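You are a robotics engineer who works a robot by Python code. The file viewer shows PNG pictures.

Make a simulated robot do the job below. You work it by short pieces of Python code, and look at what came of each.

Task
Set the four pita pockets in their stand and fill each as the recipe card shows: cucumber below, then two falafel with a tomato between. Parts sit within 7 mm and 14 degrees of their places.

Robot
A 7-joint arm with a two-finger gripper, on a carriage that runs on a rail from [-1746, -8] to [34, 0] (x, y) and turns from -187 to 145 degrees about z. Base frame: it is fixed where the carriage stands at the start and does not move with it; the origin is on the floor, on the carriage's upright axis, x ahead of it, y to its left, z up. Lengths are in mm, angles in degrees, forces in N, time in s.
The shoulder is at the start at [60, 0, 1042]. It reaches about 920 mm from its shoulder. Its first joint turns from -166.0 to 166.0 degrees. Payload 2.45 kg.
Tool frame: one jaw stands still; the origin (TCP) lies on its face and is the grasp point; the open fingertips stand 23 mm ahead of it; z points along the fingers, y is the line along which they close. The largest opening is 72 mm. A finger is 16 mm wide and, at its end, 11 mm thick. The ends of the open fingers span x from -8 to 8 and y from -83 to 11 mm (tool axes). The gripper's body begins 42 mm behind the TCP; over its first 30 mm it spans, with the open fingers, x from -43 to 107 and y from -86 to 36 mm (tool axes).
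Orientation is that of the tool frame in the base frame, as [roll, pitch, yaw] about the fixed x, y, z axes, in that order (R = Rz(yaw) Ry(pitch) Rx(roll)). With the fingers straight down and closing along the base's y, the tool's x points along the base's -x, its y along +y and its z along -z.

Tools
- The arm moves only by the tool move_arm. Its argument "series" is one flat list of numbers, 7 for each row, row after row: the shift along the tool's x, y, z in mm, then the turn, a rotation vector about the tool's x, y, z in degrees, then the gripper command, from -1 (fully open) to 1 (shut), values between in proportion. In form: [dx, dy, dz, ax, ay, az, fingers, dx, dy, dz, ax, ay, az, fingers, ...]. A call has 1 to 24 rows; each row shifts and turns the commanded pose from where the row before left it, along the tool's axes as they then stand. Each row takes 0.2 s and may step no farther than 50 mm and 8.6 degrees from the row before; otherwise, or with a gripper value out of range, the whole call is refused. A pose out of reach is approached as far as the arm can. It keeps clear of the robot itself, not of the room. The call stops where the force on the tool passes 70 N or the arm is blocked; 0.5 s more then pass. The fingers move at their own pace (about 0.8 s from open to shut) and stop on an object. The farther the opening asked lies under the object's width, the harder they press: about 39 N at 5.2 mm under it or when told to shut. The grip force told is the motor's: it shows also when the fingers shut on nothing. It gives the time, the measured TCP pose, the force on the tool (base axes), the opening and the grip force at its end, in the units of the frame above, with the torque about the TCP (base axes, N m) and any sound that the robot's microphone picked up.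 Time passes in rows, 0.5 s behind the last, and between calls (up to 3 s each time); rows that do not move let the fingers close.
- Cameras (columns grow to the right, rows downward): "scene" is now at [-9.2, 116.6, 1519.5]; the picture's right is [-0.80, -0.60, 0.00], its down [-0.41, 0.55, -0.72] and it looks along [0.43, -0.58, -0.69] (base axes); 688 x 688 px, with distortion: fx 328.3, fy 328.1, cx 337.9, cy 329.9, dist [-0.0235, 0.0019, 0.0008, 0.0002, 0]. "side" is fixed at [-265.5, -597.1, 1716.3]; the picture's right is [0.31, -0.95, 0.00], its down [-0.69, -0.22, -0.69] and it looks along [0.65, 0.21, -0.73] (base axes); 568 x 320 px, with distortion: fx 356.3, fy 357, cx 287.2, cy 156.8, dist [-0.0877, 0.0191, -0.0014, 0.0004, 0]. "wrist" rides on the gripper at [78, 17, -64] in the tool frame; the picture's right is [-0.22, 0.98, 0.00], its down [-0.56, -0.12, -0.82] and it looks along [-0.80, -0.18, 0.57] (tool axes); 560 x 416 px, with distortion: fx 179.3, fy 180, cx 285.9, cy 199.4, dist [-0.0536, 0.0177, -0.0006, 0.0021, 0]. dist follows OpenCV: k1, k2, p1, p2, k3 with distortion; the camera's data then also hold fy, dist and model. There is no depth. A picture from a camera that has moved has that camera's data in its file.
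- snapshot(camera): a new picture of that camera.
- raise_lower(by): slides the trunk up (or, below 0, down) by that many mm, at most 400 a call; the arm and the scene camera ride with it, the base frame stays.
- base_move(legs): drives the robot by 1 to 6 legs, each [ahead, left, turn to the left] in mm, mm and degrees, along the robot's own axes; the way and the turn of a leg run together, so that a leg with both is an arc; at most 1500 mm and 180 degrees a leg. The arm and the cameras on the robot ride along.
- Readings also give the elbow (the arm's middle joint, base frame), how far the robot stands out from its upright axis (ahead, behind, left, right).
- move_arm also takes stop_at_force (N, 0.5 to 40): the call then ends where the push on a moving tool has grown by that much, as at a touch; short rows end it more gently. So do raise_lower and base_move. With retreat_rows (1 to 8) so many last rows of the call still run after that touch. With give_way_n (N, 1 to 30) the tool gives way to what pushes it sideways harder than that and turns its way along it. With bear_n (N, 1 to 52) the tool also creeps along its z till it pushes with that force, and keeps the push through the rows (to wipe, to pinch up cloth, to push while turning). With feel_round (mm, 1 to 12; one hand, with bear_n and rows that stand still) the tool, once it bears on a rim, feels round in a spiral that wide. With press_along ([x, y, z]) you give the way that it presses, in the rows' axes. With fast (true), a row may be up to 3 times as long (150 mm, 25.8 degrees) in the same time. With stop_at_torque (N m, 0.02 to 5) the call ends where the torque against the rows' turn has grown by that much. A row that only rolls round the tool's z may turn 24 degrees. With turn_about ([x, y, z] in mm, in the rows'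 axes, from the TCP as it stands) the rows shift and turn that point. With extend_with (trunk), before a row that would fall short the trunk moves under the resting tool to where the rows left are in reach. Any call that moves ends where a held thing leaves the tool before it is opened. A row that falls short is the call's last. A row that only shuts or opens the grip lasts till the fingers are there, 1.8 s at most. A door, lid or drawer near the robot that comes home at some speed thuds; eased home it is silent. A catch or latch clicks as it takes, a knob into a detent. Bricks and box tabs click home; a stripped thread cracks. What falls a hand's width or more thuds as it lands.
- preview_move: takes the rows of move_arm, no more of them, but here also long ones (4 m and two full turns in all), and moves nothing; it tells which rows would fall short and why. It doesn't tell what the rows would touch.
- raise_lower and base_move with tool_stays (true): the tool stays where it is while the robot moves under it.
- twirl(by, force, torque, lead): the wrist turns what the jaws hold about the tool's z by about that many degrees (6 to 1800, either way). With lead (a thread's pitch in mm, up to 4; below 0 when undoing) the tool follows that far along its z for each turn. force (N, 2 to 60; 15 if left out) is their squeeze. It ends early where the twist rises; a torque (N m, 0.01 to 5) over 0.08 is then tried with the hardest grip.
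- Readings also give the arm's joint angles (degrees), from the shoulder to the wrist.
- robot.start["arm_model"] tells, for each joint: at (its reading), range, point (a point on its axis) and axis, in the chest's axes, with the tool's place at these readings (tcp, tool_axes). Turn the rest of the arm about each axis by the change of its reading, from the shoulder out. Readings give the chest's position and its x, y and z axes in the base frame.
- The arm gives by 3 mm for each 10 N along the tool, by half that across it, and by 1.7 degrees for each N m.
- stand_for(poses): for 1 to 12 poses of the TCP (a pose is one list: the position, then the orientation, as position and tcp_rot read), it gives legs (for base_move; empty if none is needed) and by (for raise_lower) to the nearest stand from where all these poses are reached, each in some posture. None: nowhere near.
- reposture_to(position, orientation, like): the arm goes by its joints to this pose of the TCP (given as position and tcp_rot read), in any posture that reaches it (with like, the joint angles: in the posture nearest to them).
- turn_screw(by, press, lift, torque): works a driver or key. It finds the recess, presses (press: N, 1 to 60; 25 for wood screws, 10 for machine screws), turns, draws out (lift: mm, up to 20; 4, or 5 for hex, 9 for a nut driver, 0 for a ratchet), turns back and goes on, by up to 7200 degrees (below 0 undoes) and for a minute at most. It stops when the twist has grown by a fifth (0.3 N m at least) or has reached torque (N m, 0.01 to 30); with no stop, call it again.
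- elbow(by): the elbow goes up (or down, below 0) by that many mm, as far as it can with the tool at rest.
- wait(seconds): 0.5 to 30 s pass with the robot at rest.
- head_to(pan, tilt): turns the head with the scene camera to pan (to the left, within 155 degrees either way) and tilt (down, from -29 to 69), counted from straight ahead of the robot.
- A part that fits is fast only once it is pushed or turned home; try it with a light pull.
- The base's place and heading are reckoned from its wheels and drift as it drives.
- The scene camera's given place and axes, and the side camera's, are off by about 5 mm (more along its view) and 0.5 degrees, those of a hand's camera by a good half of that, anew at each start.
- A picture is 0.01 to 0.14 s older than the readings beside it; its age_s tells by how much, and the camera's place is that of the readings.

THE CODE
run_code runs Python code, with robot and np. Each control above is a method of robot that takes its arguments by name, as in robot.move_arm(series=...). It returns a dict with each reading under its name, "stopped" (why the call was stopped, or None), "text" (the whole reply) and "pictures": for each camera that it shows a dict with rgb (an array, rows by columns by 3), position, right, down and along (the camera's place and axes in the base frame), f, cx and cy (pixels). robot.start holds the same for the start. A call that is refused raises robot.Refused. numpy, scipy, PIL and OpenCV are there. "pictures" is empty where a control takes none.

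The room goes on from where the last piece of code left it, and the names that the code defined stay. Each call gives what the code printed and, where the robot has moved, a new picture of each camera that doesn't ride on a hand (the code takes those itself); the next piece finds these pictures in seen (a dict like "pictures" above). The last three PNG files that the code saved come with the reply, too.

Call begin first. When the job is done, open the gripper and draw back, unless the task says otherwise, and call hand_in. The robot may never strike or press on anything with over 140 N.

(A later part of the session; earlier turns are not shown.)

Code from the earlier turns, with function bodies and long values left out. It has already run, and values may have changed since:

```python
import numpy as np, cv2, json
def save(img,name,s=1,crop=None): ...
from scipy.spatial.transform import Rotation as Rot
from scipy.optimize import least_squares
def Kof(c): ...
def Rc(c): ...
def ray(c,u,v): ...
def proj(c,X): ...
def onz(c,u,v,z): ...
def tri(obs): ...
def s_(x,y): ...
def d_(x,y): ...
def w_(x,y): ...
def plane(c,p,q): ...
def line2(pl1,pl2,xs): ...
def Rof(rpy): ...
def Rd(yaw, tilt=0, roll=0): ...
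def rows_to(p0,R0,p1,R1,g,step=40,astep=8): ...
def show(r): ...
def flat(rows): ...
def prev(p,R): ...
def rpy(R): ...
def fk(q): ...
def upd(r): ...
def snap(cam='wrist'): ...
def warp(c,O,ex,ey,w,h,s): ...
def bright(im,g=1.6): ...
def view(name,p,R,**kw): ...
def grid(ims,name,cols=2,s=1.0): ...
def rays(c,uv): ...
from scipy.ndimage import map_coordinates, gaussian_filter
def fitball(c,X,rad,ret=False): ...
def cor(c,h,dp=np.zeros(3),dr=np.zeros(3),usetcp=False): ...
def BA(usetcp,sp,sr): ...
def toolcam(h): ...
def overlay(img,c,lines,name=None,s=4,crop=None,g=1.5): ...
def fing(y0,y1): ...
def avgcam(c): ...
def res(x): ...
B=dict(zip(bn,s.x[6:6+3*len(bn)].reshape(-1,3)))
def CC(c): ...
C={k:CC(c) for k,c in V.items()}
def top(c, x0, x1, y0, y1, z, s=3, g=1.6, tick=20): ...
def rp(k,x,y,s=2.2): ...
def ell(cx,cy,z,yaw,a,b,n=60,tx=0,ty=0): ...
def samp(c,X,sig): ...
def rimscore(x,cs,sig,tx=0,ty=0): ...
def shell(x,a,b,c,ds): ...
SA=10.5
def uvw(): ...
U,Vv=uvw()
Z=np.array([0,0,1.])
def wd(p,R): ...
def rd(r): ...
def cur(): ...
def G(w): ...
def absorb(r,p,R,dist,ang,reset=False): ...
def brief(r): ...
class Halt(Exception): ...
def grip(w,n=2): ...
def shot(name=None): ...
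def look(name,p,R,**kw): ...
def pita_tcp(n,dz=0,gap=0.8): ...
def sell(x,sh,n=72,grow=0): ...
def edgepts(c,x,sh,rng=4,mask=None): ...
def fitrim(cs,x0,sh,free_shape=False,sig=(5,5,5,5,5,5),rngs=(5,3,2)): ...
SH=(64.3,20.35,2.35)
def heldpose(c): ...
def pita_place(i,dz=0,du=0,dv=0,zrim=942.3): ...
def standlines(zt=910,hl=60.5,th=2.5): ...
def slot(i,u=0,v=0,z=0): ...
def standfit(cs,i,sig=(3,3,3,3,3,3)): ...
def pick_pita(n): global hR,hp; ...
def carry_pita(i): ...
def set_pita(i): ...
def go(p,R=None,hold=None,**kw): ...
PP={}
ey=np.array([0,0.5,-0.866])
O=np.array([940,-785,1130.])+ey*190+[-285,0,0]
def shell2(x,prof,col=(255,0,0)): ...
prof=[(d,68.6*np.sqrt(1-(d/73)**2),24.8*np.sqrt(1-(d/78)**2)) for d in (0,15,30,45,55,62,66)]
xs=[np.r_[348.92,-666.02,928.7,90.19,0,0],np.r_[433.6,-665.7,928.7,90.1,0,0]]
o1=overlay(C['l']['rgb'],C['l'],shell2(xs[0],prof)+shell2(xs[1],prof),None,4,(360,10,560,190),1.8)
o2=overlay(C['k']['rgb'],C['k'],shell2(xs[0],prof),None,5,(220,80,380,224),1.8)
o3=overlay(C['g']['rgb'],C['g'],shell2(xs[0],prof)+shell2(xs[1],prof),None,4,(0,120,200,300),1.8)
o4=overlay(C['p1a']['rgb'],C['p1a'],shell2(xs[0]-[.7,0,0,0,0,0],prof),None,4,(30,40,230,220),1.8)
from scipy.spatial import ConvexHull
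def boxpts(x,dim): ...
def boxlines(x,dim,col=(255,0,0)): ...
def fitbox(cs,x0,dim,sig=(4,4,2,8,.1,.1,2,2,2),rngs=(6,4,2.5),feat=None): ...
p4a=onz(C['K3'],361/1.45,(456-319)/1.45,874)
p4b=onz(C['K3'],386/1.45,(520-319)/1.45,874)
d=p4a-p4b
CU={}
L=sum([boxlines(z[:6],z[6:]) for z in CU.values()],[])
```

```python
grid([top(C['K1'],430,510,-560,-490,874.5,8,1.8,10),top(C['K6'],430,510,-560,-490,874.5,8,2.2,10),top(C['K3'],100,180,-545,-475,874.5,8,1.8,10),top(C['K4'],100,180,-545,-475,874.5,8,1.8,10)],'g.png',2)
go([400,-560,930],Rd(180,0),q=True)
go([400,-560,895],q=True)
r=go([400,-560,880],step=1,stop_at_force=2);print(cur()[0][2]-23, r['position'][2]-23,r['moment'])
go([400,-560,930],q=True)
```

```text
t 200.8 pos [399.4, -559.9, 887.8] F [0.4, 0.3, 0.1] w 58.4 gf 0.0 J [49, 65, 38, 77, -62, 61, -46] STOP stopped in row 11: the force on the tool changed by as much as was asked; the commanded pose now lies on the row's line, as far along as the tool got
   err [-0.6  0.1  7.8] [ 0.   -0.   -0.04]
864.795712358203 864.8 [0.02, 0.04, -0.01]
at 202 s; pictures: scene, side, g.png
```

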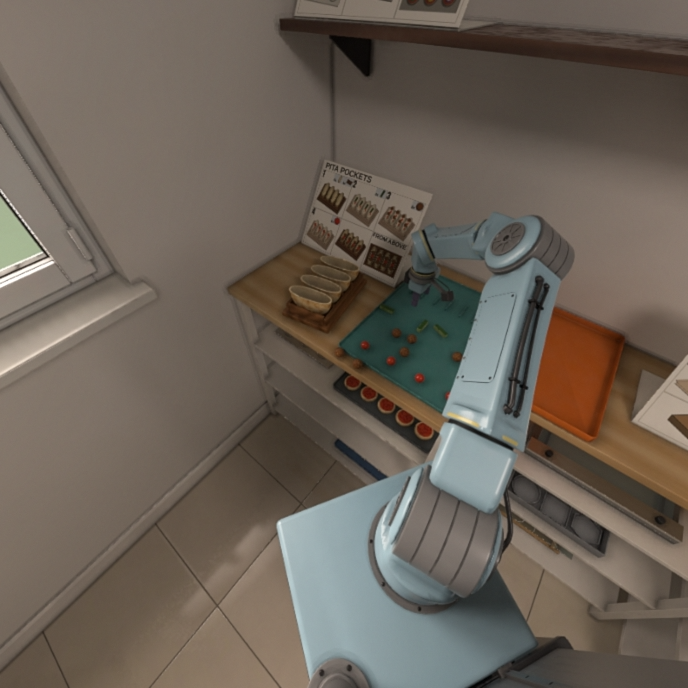

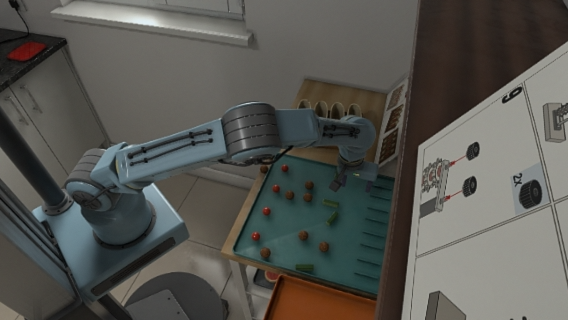

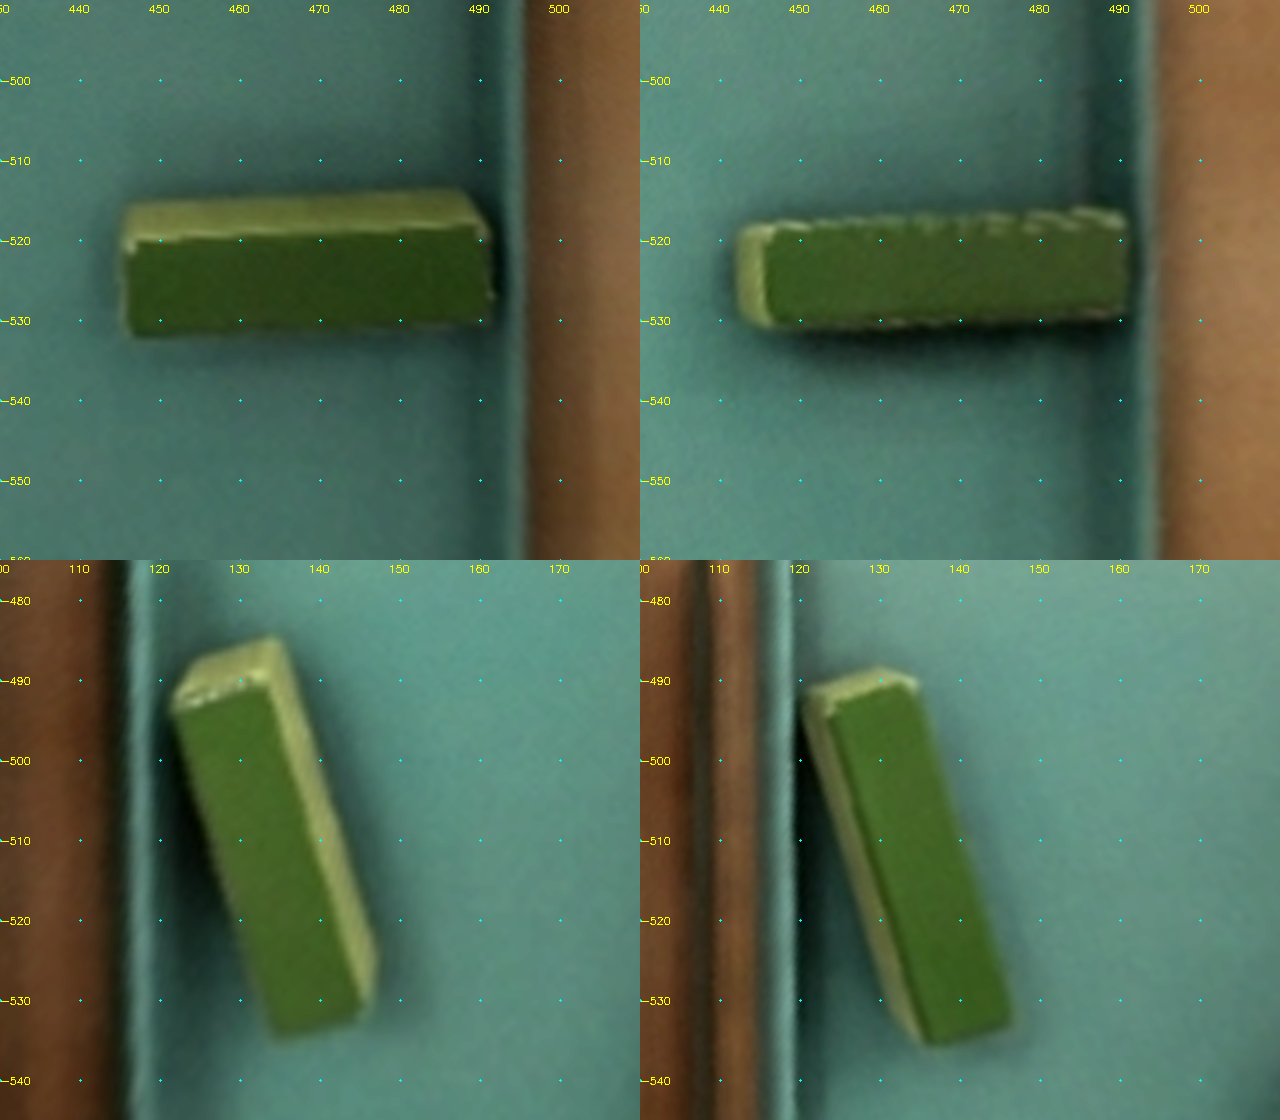

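```python
TL=24.5;ZT=862.5
CU={'c1':[468.3,-524.7,2.3],'c2':[348.6,-531.2,90.4],'c3':[299.2,-547.6,-20.7],'c4':[134.2,-512.8,106.2]}
def tcp_for(tip,R,h): return np.array(tip,float)+R@[0,h,-TL]
def stickfit(c,n):
    x=CU[n];z,e,m=fitbox([c],[x[0],x[1],868.5,x[2],0,0],(45,12,12),sig=(3,3,.1,4,.01,.01,.2,.2,.2),rngs=(5,3,2.5))
    print(n,'fit shift',z[:2]-x[:2],round(z[3]-x[2],1),round(e,2),m);return z
def pick_stick(n,yaw,tilt=0,side=0,tipz=5,wg=42.6):
    x=CU[n];R=Rd(yaw,tilt);X=np.array([x[0],x[1],ZT+tipz])+side*Rd(yaw)[:,0]
    p,_=cur();t=tcp_for(X+45*Z,R,25.5)
    go([t[0],t[1],max(p[2],960)],R,w=53,q=True)
    c=look(n+'a',t,R,q=True);z=stickfit(c,n)
    o=overlay(c['rgb'],c,boxlines(z[:6],z[6:]),None,3.5,(170,60,370,220))
    assert np.linalg.norm(z[:2]-x[:2])<3.5
    X[:2]+=0.6*(z[:2]-x[:2])
    go(tcp_for(X+15*Z,R,25.5),R,q=True)
    r=go(tcp_for(X,R,25.5),R,step=4,stop_at_force=2.5);assert not r['stopped']
    go(tcp_for(X,R,23),R,q=True)
    r=grip(wg,4)
    p,_=cur();go(p+12*Z,step=6,q=True);go(p+60*Z)
    c=shot(n+'h');p,R=cur()
    x0=np.r_[p+R@[0,-22.5,TL]+(6-tipz)*Z-side*Rd(yaw)[:,0],x[2],0,0]
    return o,overlay(c['rgb'],c,boxlines(x0,(45,12,12)),None,3.5,(170,60,370,220))
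grid(pick_stick('c2',180.4),'w.png')
for i in (1,2,3,4):
    print(i,[round(wd(tcp_for(slot(i,0,0,z),R,22.5),R)) for R in (Rd(90+SA),Rd(270+SA),Rd(270+SA,4,10),Rd(270+SA,6,7)) for z in (893,960)])
```

```text
numpy/_core/fromnumeric.py:3860: RuntimeWarning: Mean of empty slice.
  return _methods._mean(a, axis=axis, dtype=dtype,
numpy/_core/_methods.py:144: RuntimeWarning: invalid value encountered in scalar divide
  ret = ret.dtype.type(ret / rcount)
c2 fit shift [0. 0.] 0.0 nan 0
t 205.4 pos [348.4, -505.7, 893.0] F [0.1, 0.0, -1.0] w 52.4 gf 0.0 J [54, 57, 37, 96, -62, 50, -36] 
t 207.1 pos [349.4, -510.1, 891.3] F [-0.5, -0.8, -0.1] w 42.4 gf 0.1 J [54, 58, 37, 96, -62, 51, -37] 
t 208.9 pos [349.8, -509.6, 952.2] F [0.5, 0.8, 0.6] w 42.4 gf 0.0 J [56, 52, 41, 95, -59, 57, -42] 
1 [660, 664, 627, 631, 592, 595, 594, 598]
2 [698, 702, 667, 670, 633, 635, 634, 637]
3 [739, 742, 709, 712, 676, 678, 677, 679]
4 [781, 784, 753, 756, 720, 723, 721, 723]
at 209 s; pictures: scene, side, w.png
```

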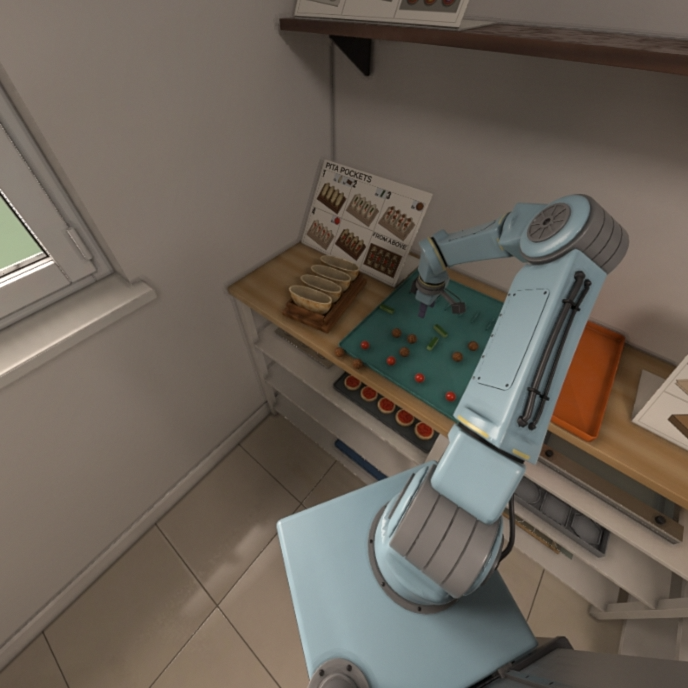

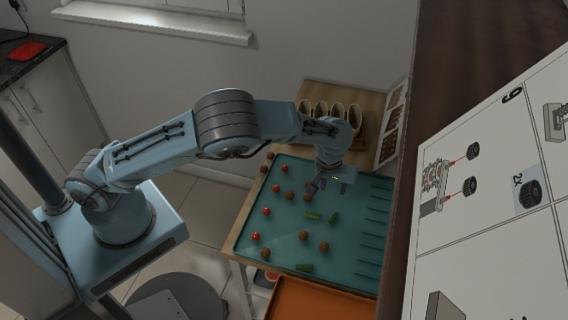

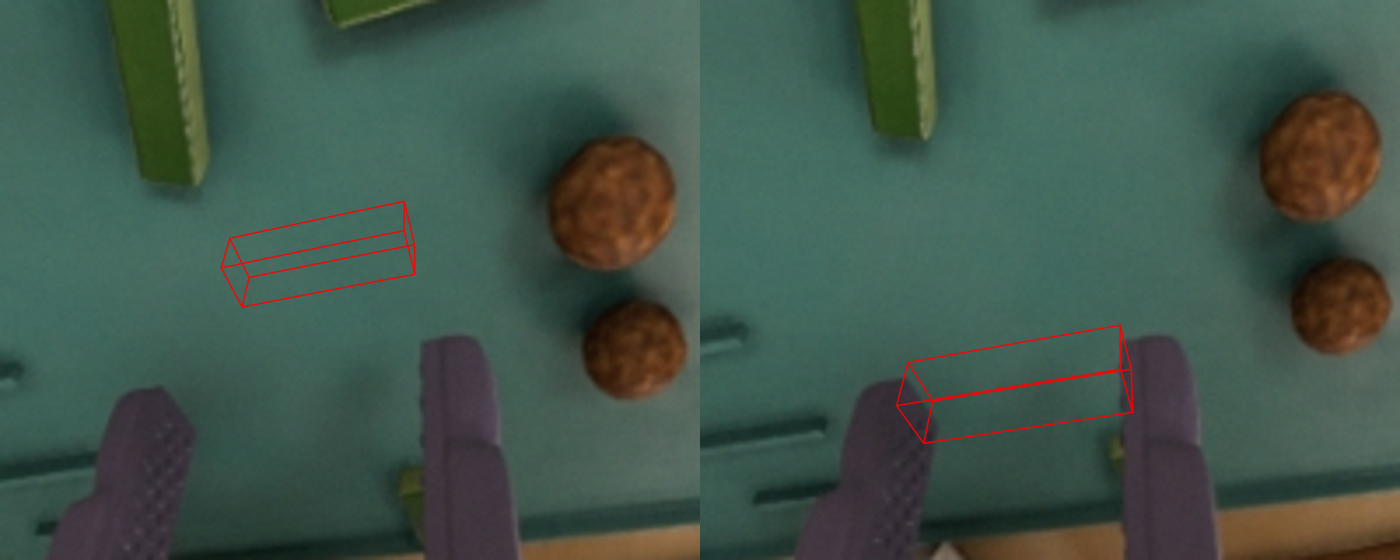

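```python
c=look('M1',[310,-500,990],Rd(180,5),w=53)
c2=look('M2',[300,-520,990],Rd(100,5))
grid([top(c,230,410,-600,-420,874.5,4,1.6,10),top(c2,230,410,-600,-420,874.5,4,1.6,10)],'g.png',2)
save(bright(c2['rgb'][:230],1.3),'w.png',2.4)
for k in ('M1','M2'):
    for b,X in B.items():
        o=fitball(C[k],X,11.5 if b[0]=='t' else 13.2)
        if o is not None and o[2]<0.5: print(k,b,onz(C[k],*o[0],X[2])-X)
```

```text
t 209.8 pos [309.9, -499.7, 988.9] F [0.0, 0.0, -0.5] w 52.4 gf 0.1 J [58, 46, 41, 99, -58, 63, -46] 
t 212.6 pos [299.8, -520.2, 988.5] F [-0.2, -1.1, -0.5] w 52.4 gf 0.0 J [54, 45, 29, 94, -40, 60, 17] 
M1 t1 [1.17 1.28 0.  ]
M1 t2 [0.92 1.11 0.  ]
M1 f3 [0.94 0.82 0.  ]
M1 f4 [1.04 0.77 0.  ]
M1 f5 [0.98 0.9  0.  ]
M2 f3 [1.21 1.14 0.  ]
M2 f4 [1.19 1.12 0.  ]
M2 f6 [1.07 0.94 0.  ]
M2 f7 [1.12 0.82 0.  ]
at 213 s; pictures: scene, side, g.png, w.png
```

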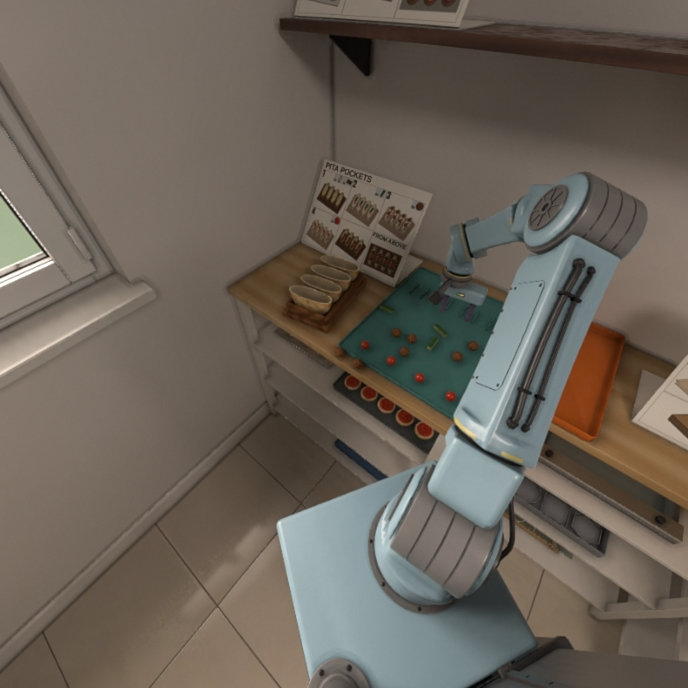

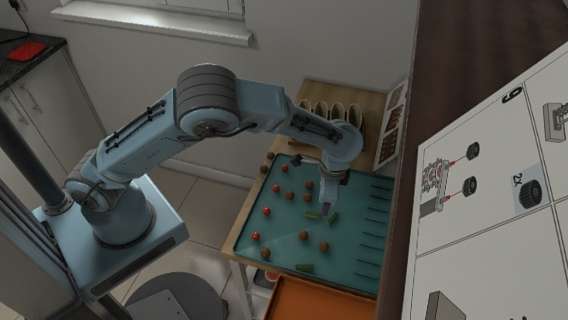

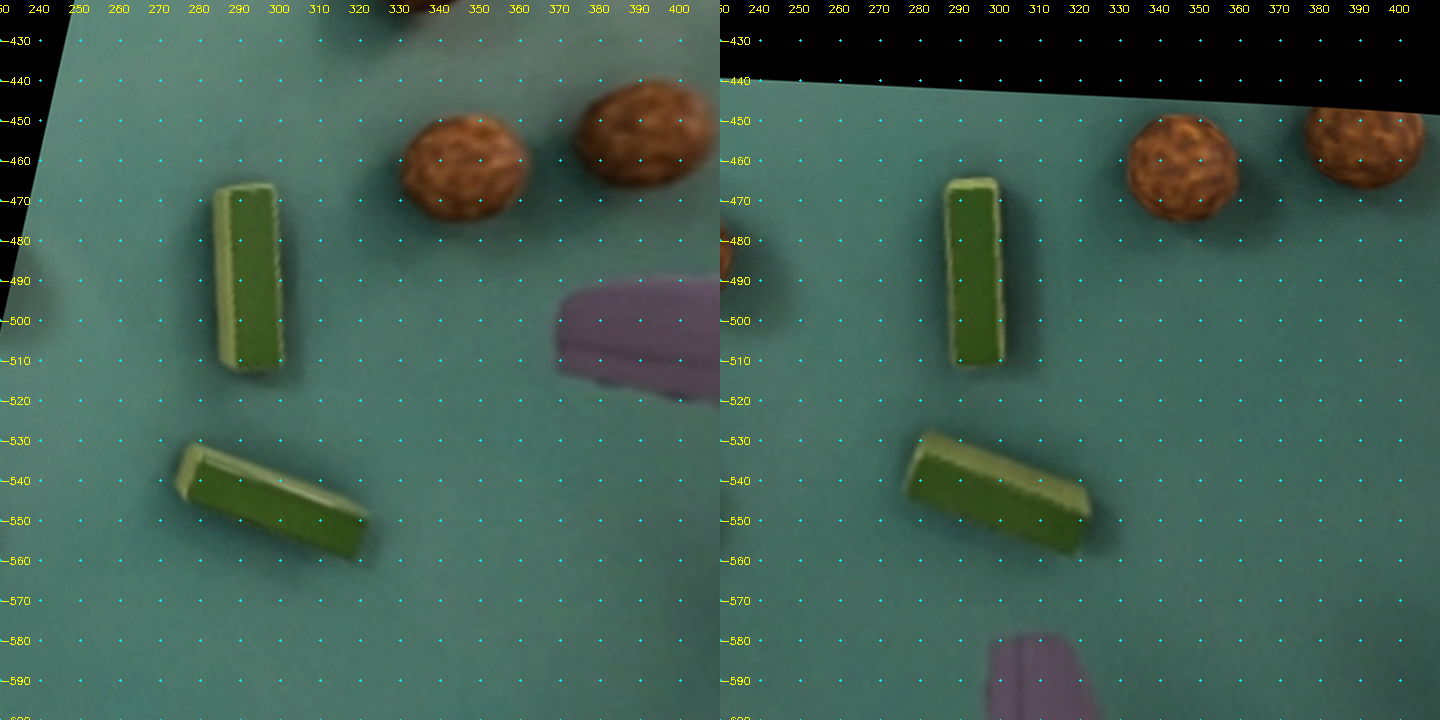

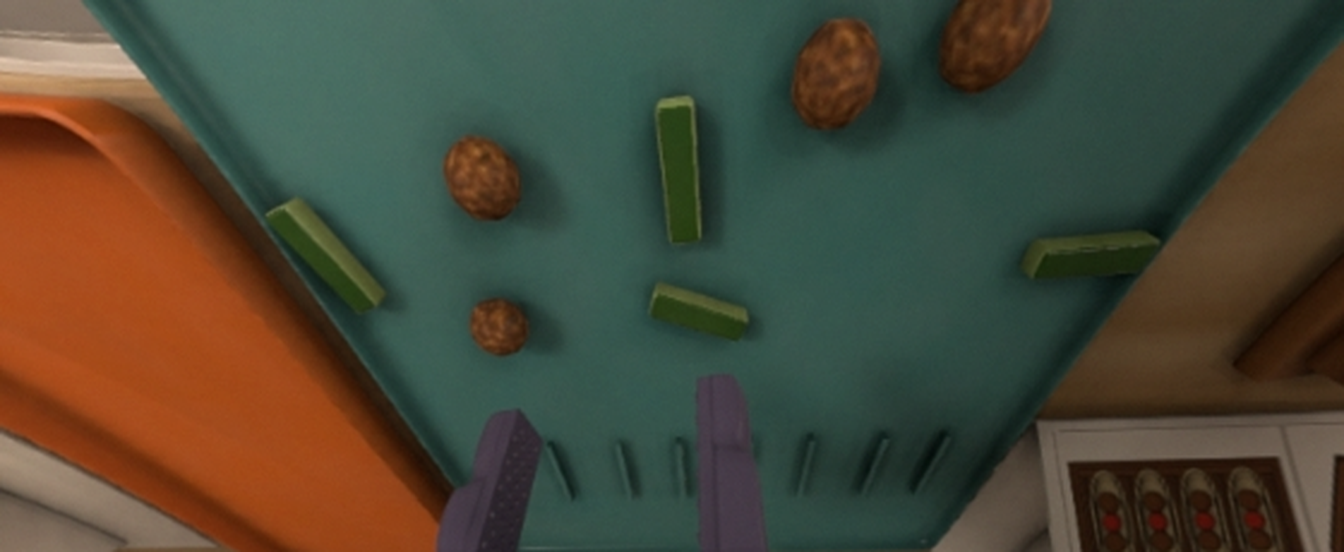

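```python
CU['c2']=[293.9,-489.0,92.0];CU['c3']=[299.6,-546.5,-20.7]
def pick_stick(n,yaw,tilt=0,side=0,tipz=5,wg=42.6):
    x=CU[n];R=Rd(yaw,tilt);X=np.array([x[0],x[1],ZT+tipz])+side*Rd(yaw)[:,0]
    p,_=cur();t=tcp_for(X+45*Z,R,25.5)
    go([t[0],t[1],max(p[2],960)],R,w=53,q=True)
    c=look(n+'a',t,R,q=True);z,e,m=fitbox([c],[x[0],x[1],868.5,x[2],0,0],(45,12,12),sig=(3,3,.1,4,.01,.01,.2,.2,.2),rngs=(5,3,2.5))
    print(n,'fit shift',z[:2]-x[:2],round(z[3]-x[2],1),round(e,2),m)
    o=overlay(c['rgb'],c,boxlines(z[:6],z[6:]),'hover.png',3.5,(170,60,370,220))
    assert m>20 and e<1.3 and np.linalg.norm(z[:2]-x[:2])<3.5
    X[:2]+=0.6*(z[:2]-x[:2])
    go(tcp_for(X+15*Z,R,25.5),R,q=True)
    r=go(tcp_for(X,R,25.5),R,step=4,stop_at_force=2.5);assert not r['stopped']
    go(tcp_for(X,R,23),R,q=True)
    r=grip(wg,4);assert r['grasp_force']>3
    p,_=cur();go(p+12*Z,step=6,q=True);go(p+60*Z)
    c=shot(n+'h');p,R=cur()
    x0=np.r_[p+R@[0,-22.5,TL]+(6-tipz)*Z-side*Rd(yaw)[:,0],x[2],0,0]
    return o,overlay(c['rgb'],c,boxlines(x0,(45,12,12)),None,7,(220,120,320,200))
grid(pick_stick('c3',69.3),'w.png')
```

```text
c3 fit shift [-0.99 -0.1 ] 1.5 0.5 44
t 217.1 pos [323.2, -554.7, 890.6] F [0.2, -0.6, 0.2] w 52.4 gf 0.1 J [46, 55, 18, 89, -36, 46, 52] 
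t 219.0 pos [320.4, -554.8, 890.5] F [-0.1, 0.2, 0.3] w 45.3 gf 18.3 J [47, 55, 19, 89, -36, 46, 51] 
t 220.7 pos [322.2, -553.7, 952.4] F [0.4, 0.2, -0.1] w 45.3 gf 18.0 J [47, 49, 20, 89, -35, 53, 47]
at 221 s; pictures: scene, side, hover.png, w.png
```

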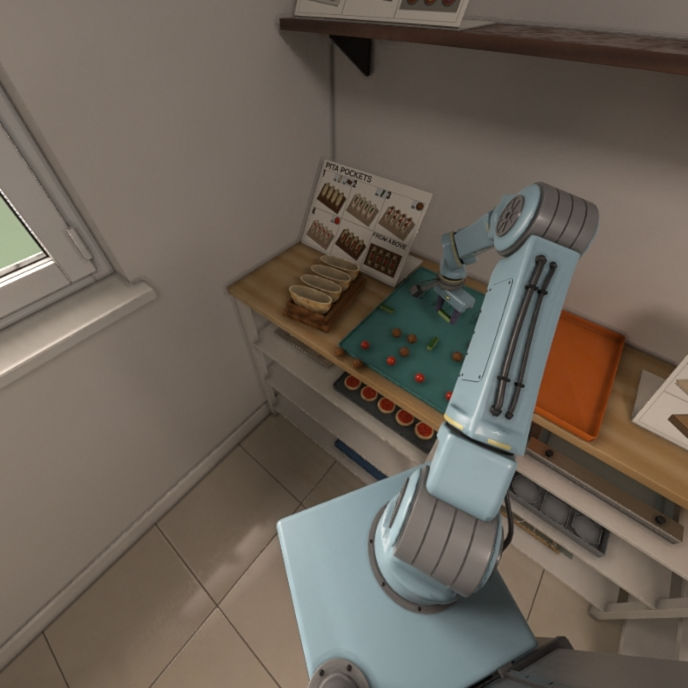

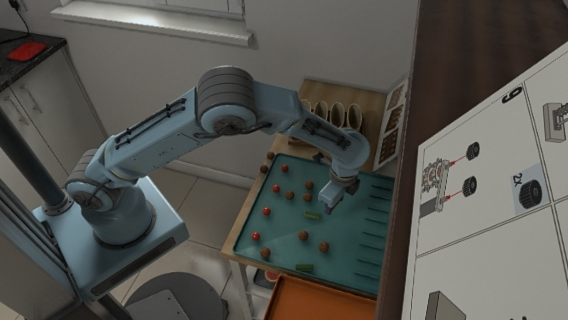

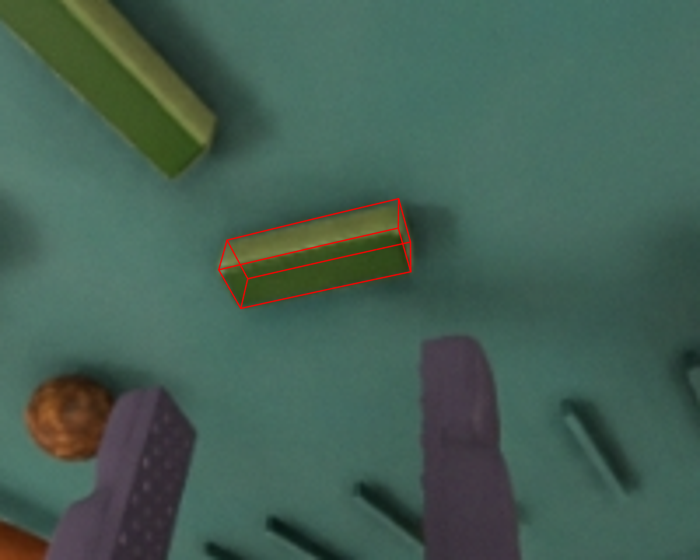

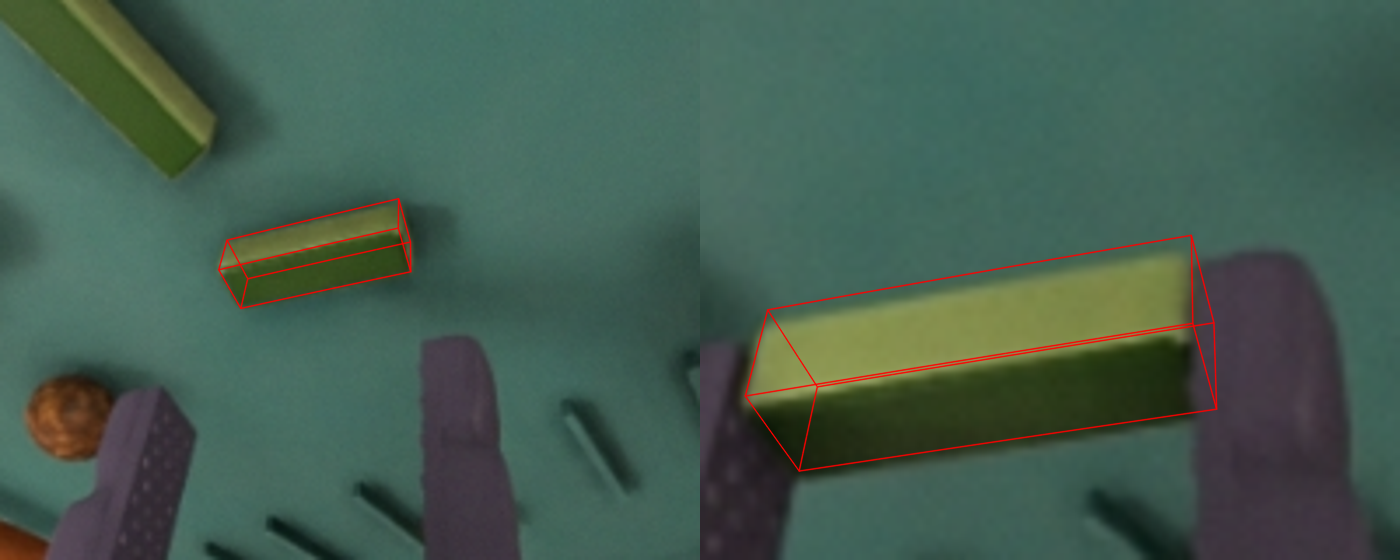

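```python
ZR=945.3
for i in PP: PP[i][2]=ZR;PP[i][4:]=0
def pax(i):
    a=np.radians(PP[i][3]);return np.array([np.cos(a),np.sin(a),0]),np.array([-np.sin(a),np.cos(a),0])
def inp(i,u=0,v=0,d=0,x=None):
    x=PP[i] if x is None else x;pu,pv=pax(i);return np.array([x[0],x[1],ZR-d])+u*pu+v*pv
def rimcheck(i,c):
    x,_,e,n=fitrim([c],PP[i],SH,sig=(3,3,.7,1,.3,.3));d=x[:3]-PP[i][:3]
    print('rim',i,'du,dv,dz',np.array([d@U,d@Vv,d[2]]),'dyaw',round(x[3]-PP[i][3],1),round(e,2),n)
    return x,e,n
def hover_pocket(i,R,h,u=0,v=0,above=22):
    p,R0=cur();go([p[0],p[1],max(p[2],1005)],q=True)
    t=tcp_for(inp(i,u,v,-above),R,h)
    go([t[0]-20,t[1]+15,1008],R,q=True)
    c=look('hov',t,R,q=True);x,e,n=rimcheck(i,c)
    o=overlay(c['rgb'],c,[(sell(x,SH),(255,0,0))],'hover.png',3,(80,0,480,240))
    assert n>25 and e<0.8 and np.linalg.norm(x[:2]-PP[i][:2])<4
    return x
R=Rd(90+PP[1][3]);x=hover_pocket(1,R,22.6)
xm=(x+PP[1])/2
r=go(tcp_for(inp(1,0,0,35,xm),R,22.6),R,step=8,stop_at_force=2.5)
if not r['stopped']: r=go(tcp_for(inp(1,0,0,52,xm),R,22.6),R,step=1.5,stop_at_force=2)
print('tip depth',ZR-(cur()[0][2]-TL),r['moment'])
c=shot();save(bright(c['rgb'],1.4),'w.png',2.2)
```

```text
rim 1 du,dv,dz [-0.57 -0.36 -0.46] dyaw -0.3 0.11 56
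t 227.8 pos [656.2, -360.1, 936.3] F [-1.0, 0.1, -0.3] w 45.3 gf 18.3 J [11, 62, 26, 63, -47, 69, 44] 
t 230.7 pos [656.2, -361.4, 917.1] F [0.5, -0.2, -0.1] w 45.3 gf 17.7 J [11, 64, 26, 63, -47, 67, 45] 
tip depth 52.22425790111845 [-0.01, 0.0, 0.02]
at 231 s; pictures: scene, side, hover.png, w.png
```

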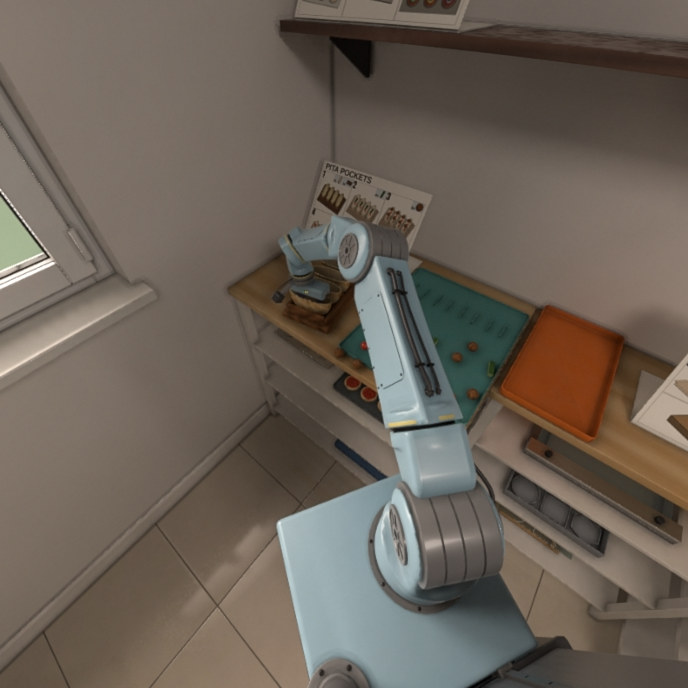

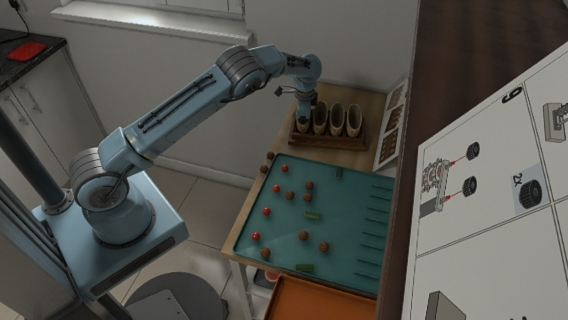

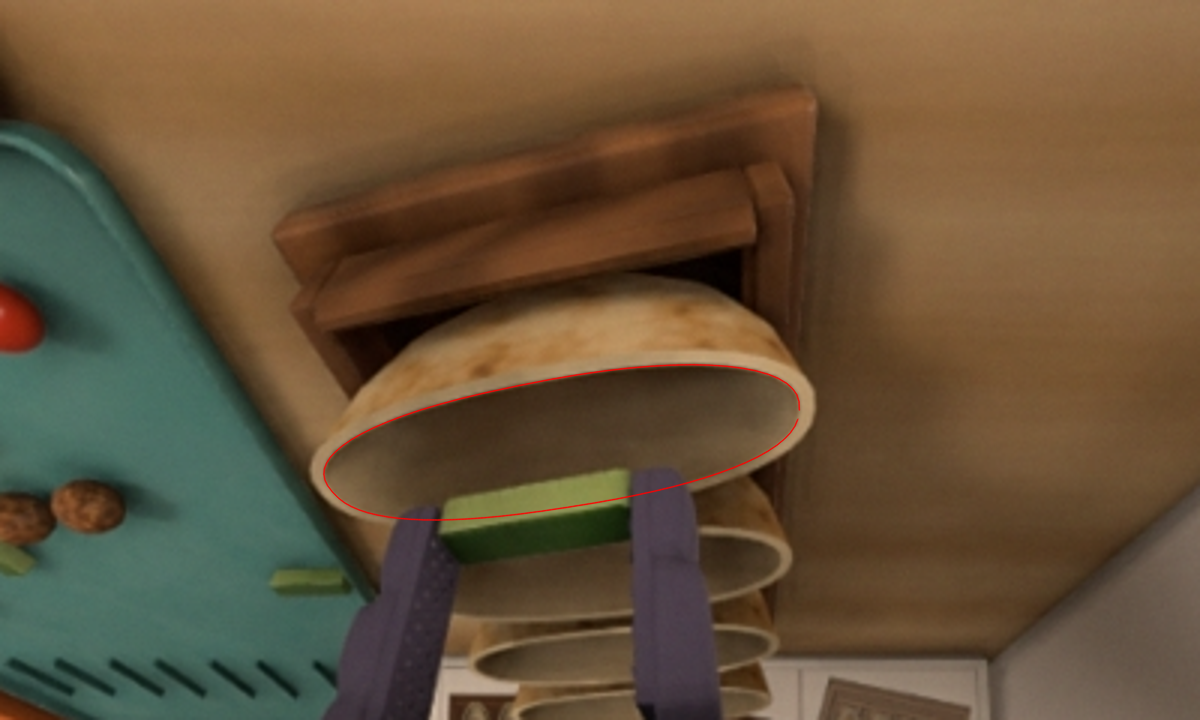

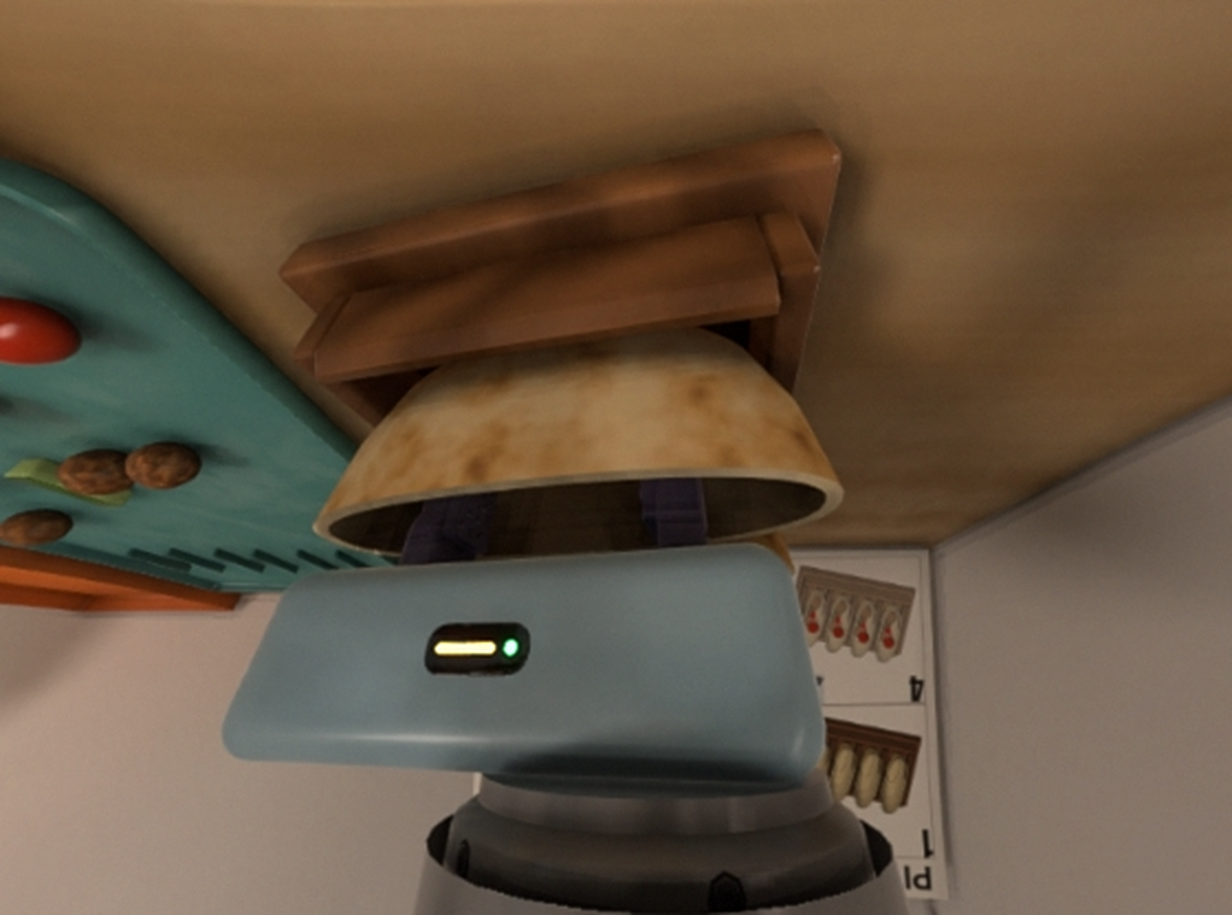

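```python
r=go(tcp_for(inp(1,0,0,59,xm),R,22.6),R,step=1,stop_at_force=2)
d=ZR-(cur()[0][2]-TL);print('tip depth',d,r['moment'])
go(tcp_for(inp(1,0,0,min(d-1.5,54),xm),R,22.6),R)
grip(48,3)
p,_=cur();go(p+1.0*R[:,1]+6*Z,step=2,q=True);go(p+1.0*R[:,1]+80*Z,step=12)
def inspect(i,name):
    p,_=cur()
    c=look(name,inp(i,0,-15,-95)-U*0,Rd(10+SA,24),w=60,q=True)
    return c
c=look('I1',inp(1,5,0,-90)-15*Vv,Rd(190,0),q=True)
x,e,n=rimcheck(1,c)
def sticklines(i,x): return boxlines(np.r_[inp(i,0,0,56,x),x[3],0,0],(45,12,12))
overlay(c['rgb'],c,[(sell(x,SH),(255,0,0))]+sticklines(1,x),'w.png',5,(200,0,400,180),2.5);
```

```text
t 232.7 pos [654.4, -360.3, 913.6] F [-0.5, 0.4, 0.5] w 45.3 gf 18.1 J [11, 64, 26, 64, -46, 67, 45] STOP stopped in row 7: the force on the tool changed by as much as was asked; the commanded pose now lies on the row's line, as far along as the tool got
   err [-0.73  0.13  2.8 ] [0.2  0.04 0.04]
tip depth 56.201539153465546 [-0.03, -0.03, -0.02]
t 233.2 pos [656.1, -359.4, 914.6] F [-0.6, -0.7, -0.1] w 45.3 gf 18.4 J [11, 64, 26, 63, -46, 67, 45] 
t 234.0 pos [656.2, -359.3, 914.6] F [-0.2, 0.0, 0.1] w 46.6 gf 0.1 J [11, 64, 26, 63, -46, 67, 45] 
t 237.1 pos [657.2, -359.1, 996.5] F [-0.2, 0.6, -0.6] w 48.4 gf 0.0 J [10, 58, 25, 62, -45, 76, 40] 
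rim 1 du,dv,dz [-1.19 -0.47 -0.55] dyaw 0.0 0.14 63
at 240 s; pictures: scene, side, w.png
```

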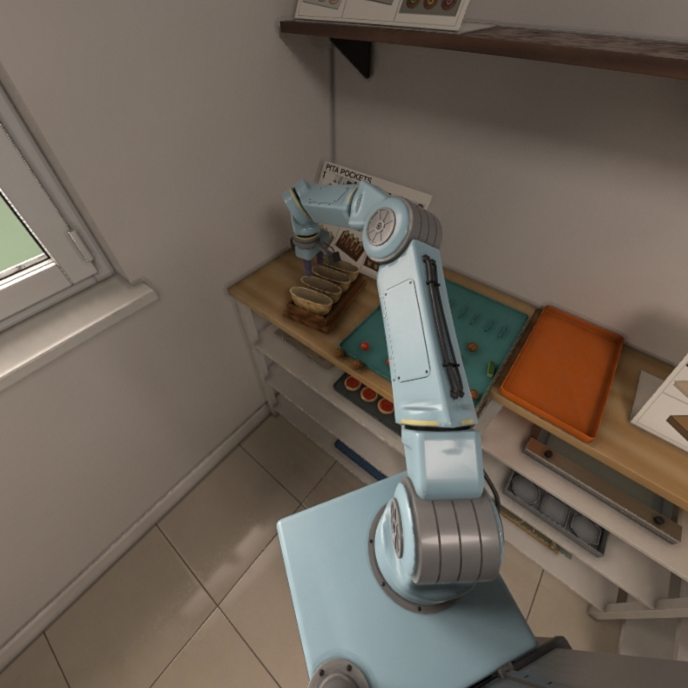

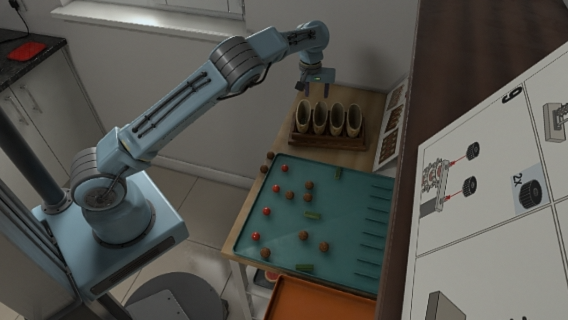

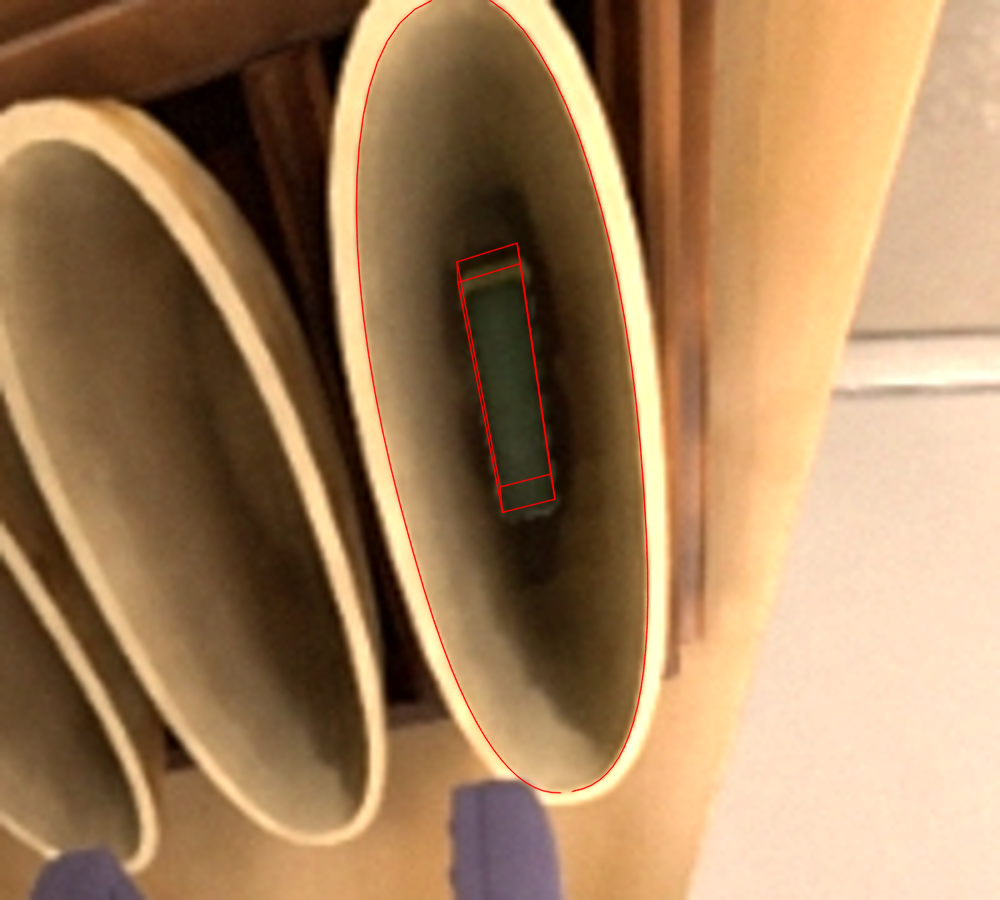

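```python
def drop_stick(i,R,u=-0.7,v=0,dmax=54):
    x=hover_pocket(i,R,22.6,u,v);xm=(2*x+PP[i])/3
    r=go(tcp_for(inp(i,u,v,40,xm),R,22.6),R,step=8,stop_at_force=2.5)
    assert not r['stopped']
    r=go(tcp_for(inp(i,u,v,dmax,xm),R,22.6),R,step=1.5,stop_at_force=2)
    d=ZR-((cur()[0]+R@[0,-22.6,TL])[2]);print('tip depth',d,r['moment'])
    assert d>46
    if r['stopped']: go(tcp_for(inp(i,u,v,d-1.5,xm),R,22.6),R)
    grip(48,3)
    p,_=cur();go(p+1.0*R[:,1]+6*Z,step=2,q=True);go(p+1.0*R[:,1]+80*Z,step=12)
go([500,-440,1020],Rd(182),q=True)
o=pick_stick('c2',182.0);grid(o,'g.png')
drop_stick(2,Rd(90+PP[2][3]))
c=look('I2',inp(2,5,0,-90)-15*Vv,Rd(190,0),q=True)
x,e,n=rimcheck(2,c)
def sticklines(i,x): return boxlines(np.r_[inp(i,0,0,55,x),x[3],0,0],(45,12,12))
overlay(c['rgb'],c,[(sell(x,SH),(255,0,0))]+sticklines(2,x),'w.png',5,(200,0,400,180),2.5);
```

```text
err [2.99 3.31 2.37] [ 0.09  0.2  -0.2 ]
   err [ 0.32 -2.18 -0.82] [-0.11 -0.    0.17]
c2 fit shift [0.32 0.14] 0.3 0.38 45
t 246.6 pos [293.6, -462.9, 891.9] F [0.8, 0.9, 0.6] w 53.2 gf 0.1 J [57, 50, 33, 110, -60, 39, -32] 
t 248.6 pos [292.0, -467.4, 889.9] F [-0.2, 1.4, 0.8] w 44.9 gf 19.8 J [58, 51, 34, 110, -60, 40, -34] 
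t 250.3 pos [291.5, -466.3, 951.3] F [0.8, -0.1, -0.5] w 44.9 gf 20.3 J [61, 45, 38, 110, -55, 47, -41] 
   err [ 0.89 -0.82  1.97] [-0.21  0.14  0.17]
rim 2 du,dv,dz [-0.41 -0.01 -0.65] dyaw 0.0 0.11 55
t 258.0 pos [662.2, -415.3, 929.2] F [-1.0, -0.2, 0.1] w 44.9 gf 20.8 J [10, 68, 21, 50, -43, 76, 35] 
t 260.2 pos [663.5, -414.4, 915.3] F [-0.2, 0.5, 0.3] w 44.9 gf 20.7 J [10, 69, 21, 49, -43, 75, 35] 
tip depth 54.16185872601568 [-0.03, 0.04, 0.04]
t 261.1 pos [663.5, -414.3, 915.1] F [-0.2, 0.1, 0.1] w 48.2 gf 0.1 J [10, 69, 21, 49, -43, 75, 35] 
t 264.0 pos [663.3, -415.0, 992.6] F [-0.1, 0.3, -0.1] w 48.2 gf 0.0 J [10, 64, 22, 46, -46, 85, 30] 
rim 2 du,dv,dz [-1.52  1.48 -0.38] dyaw 0.0 0.13 63
at 267 s; pictures: scene, side, g.png, hover.png, w.png
```

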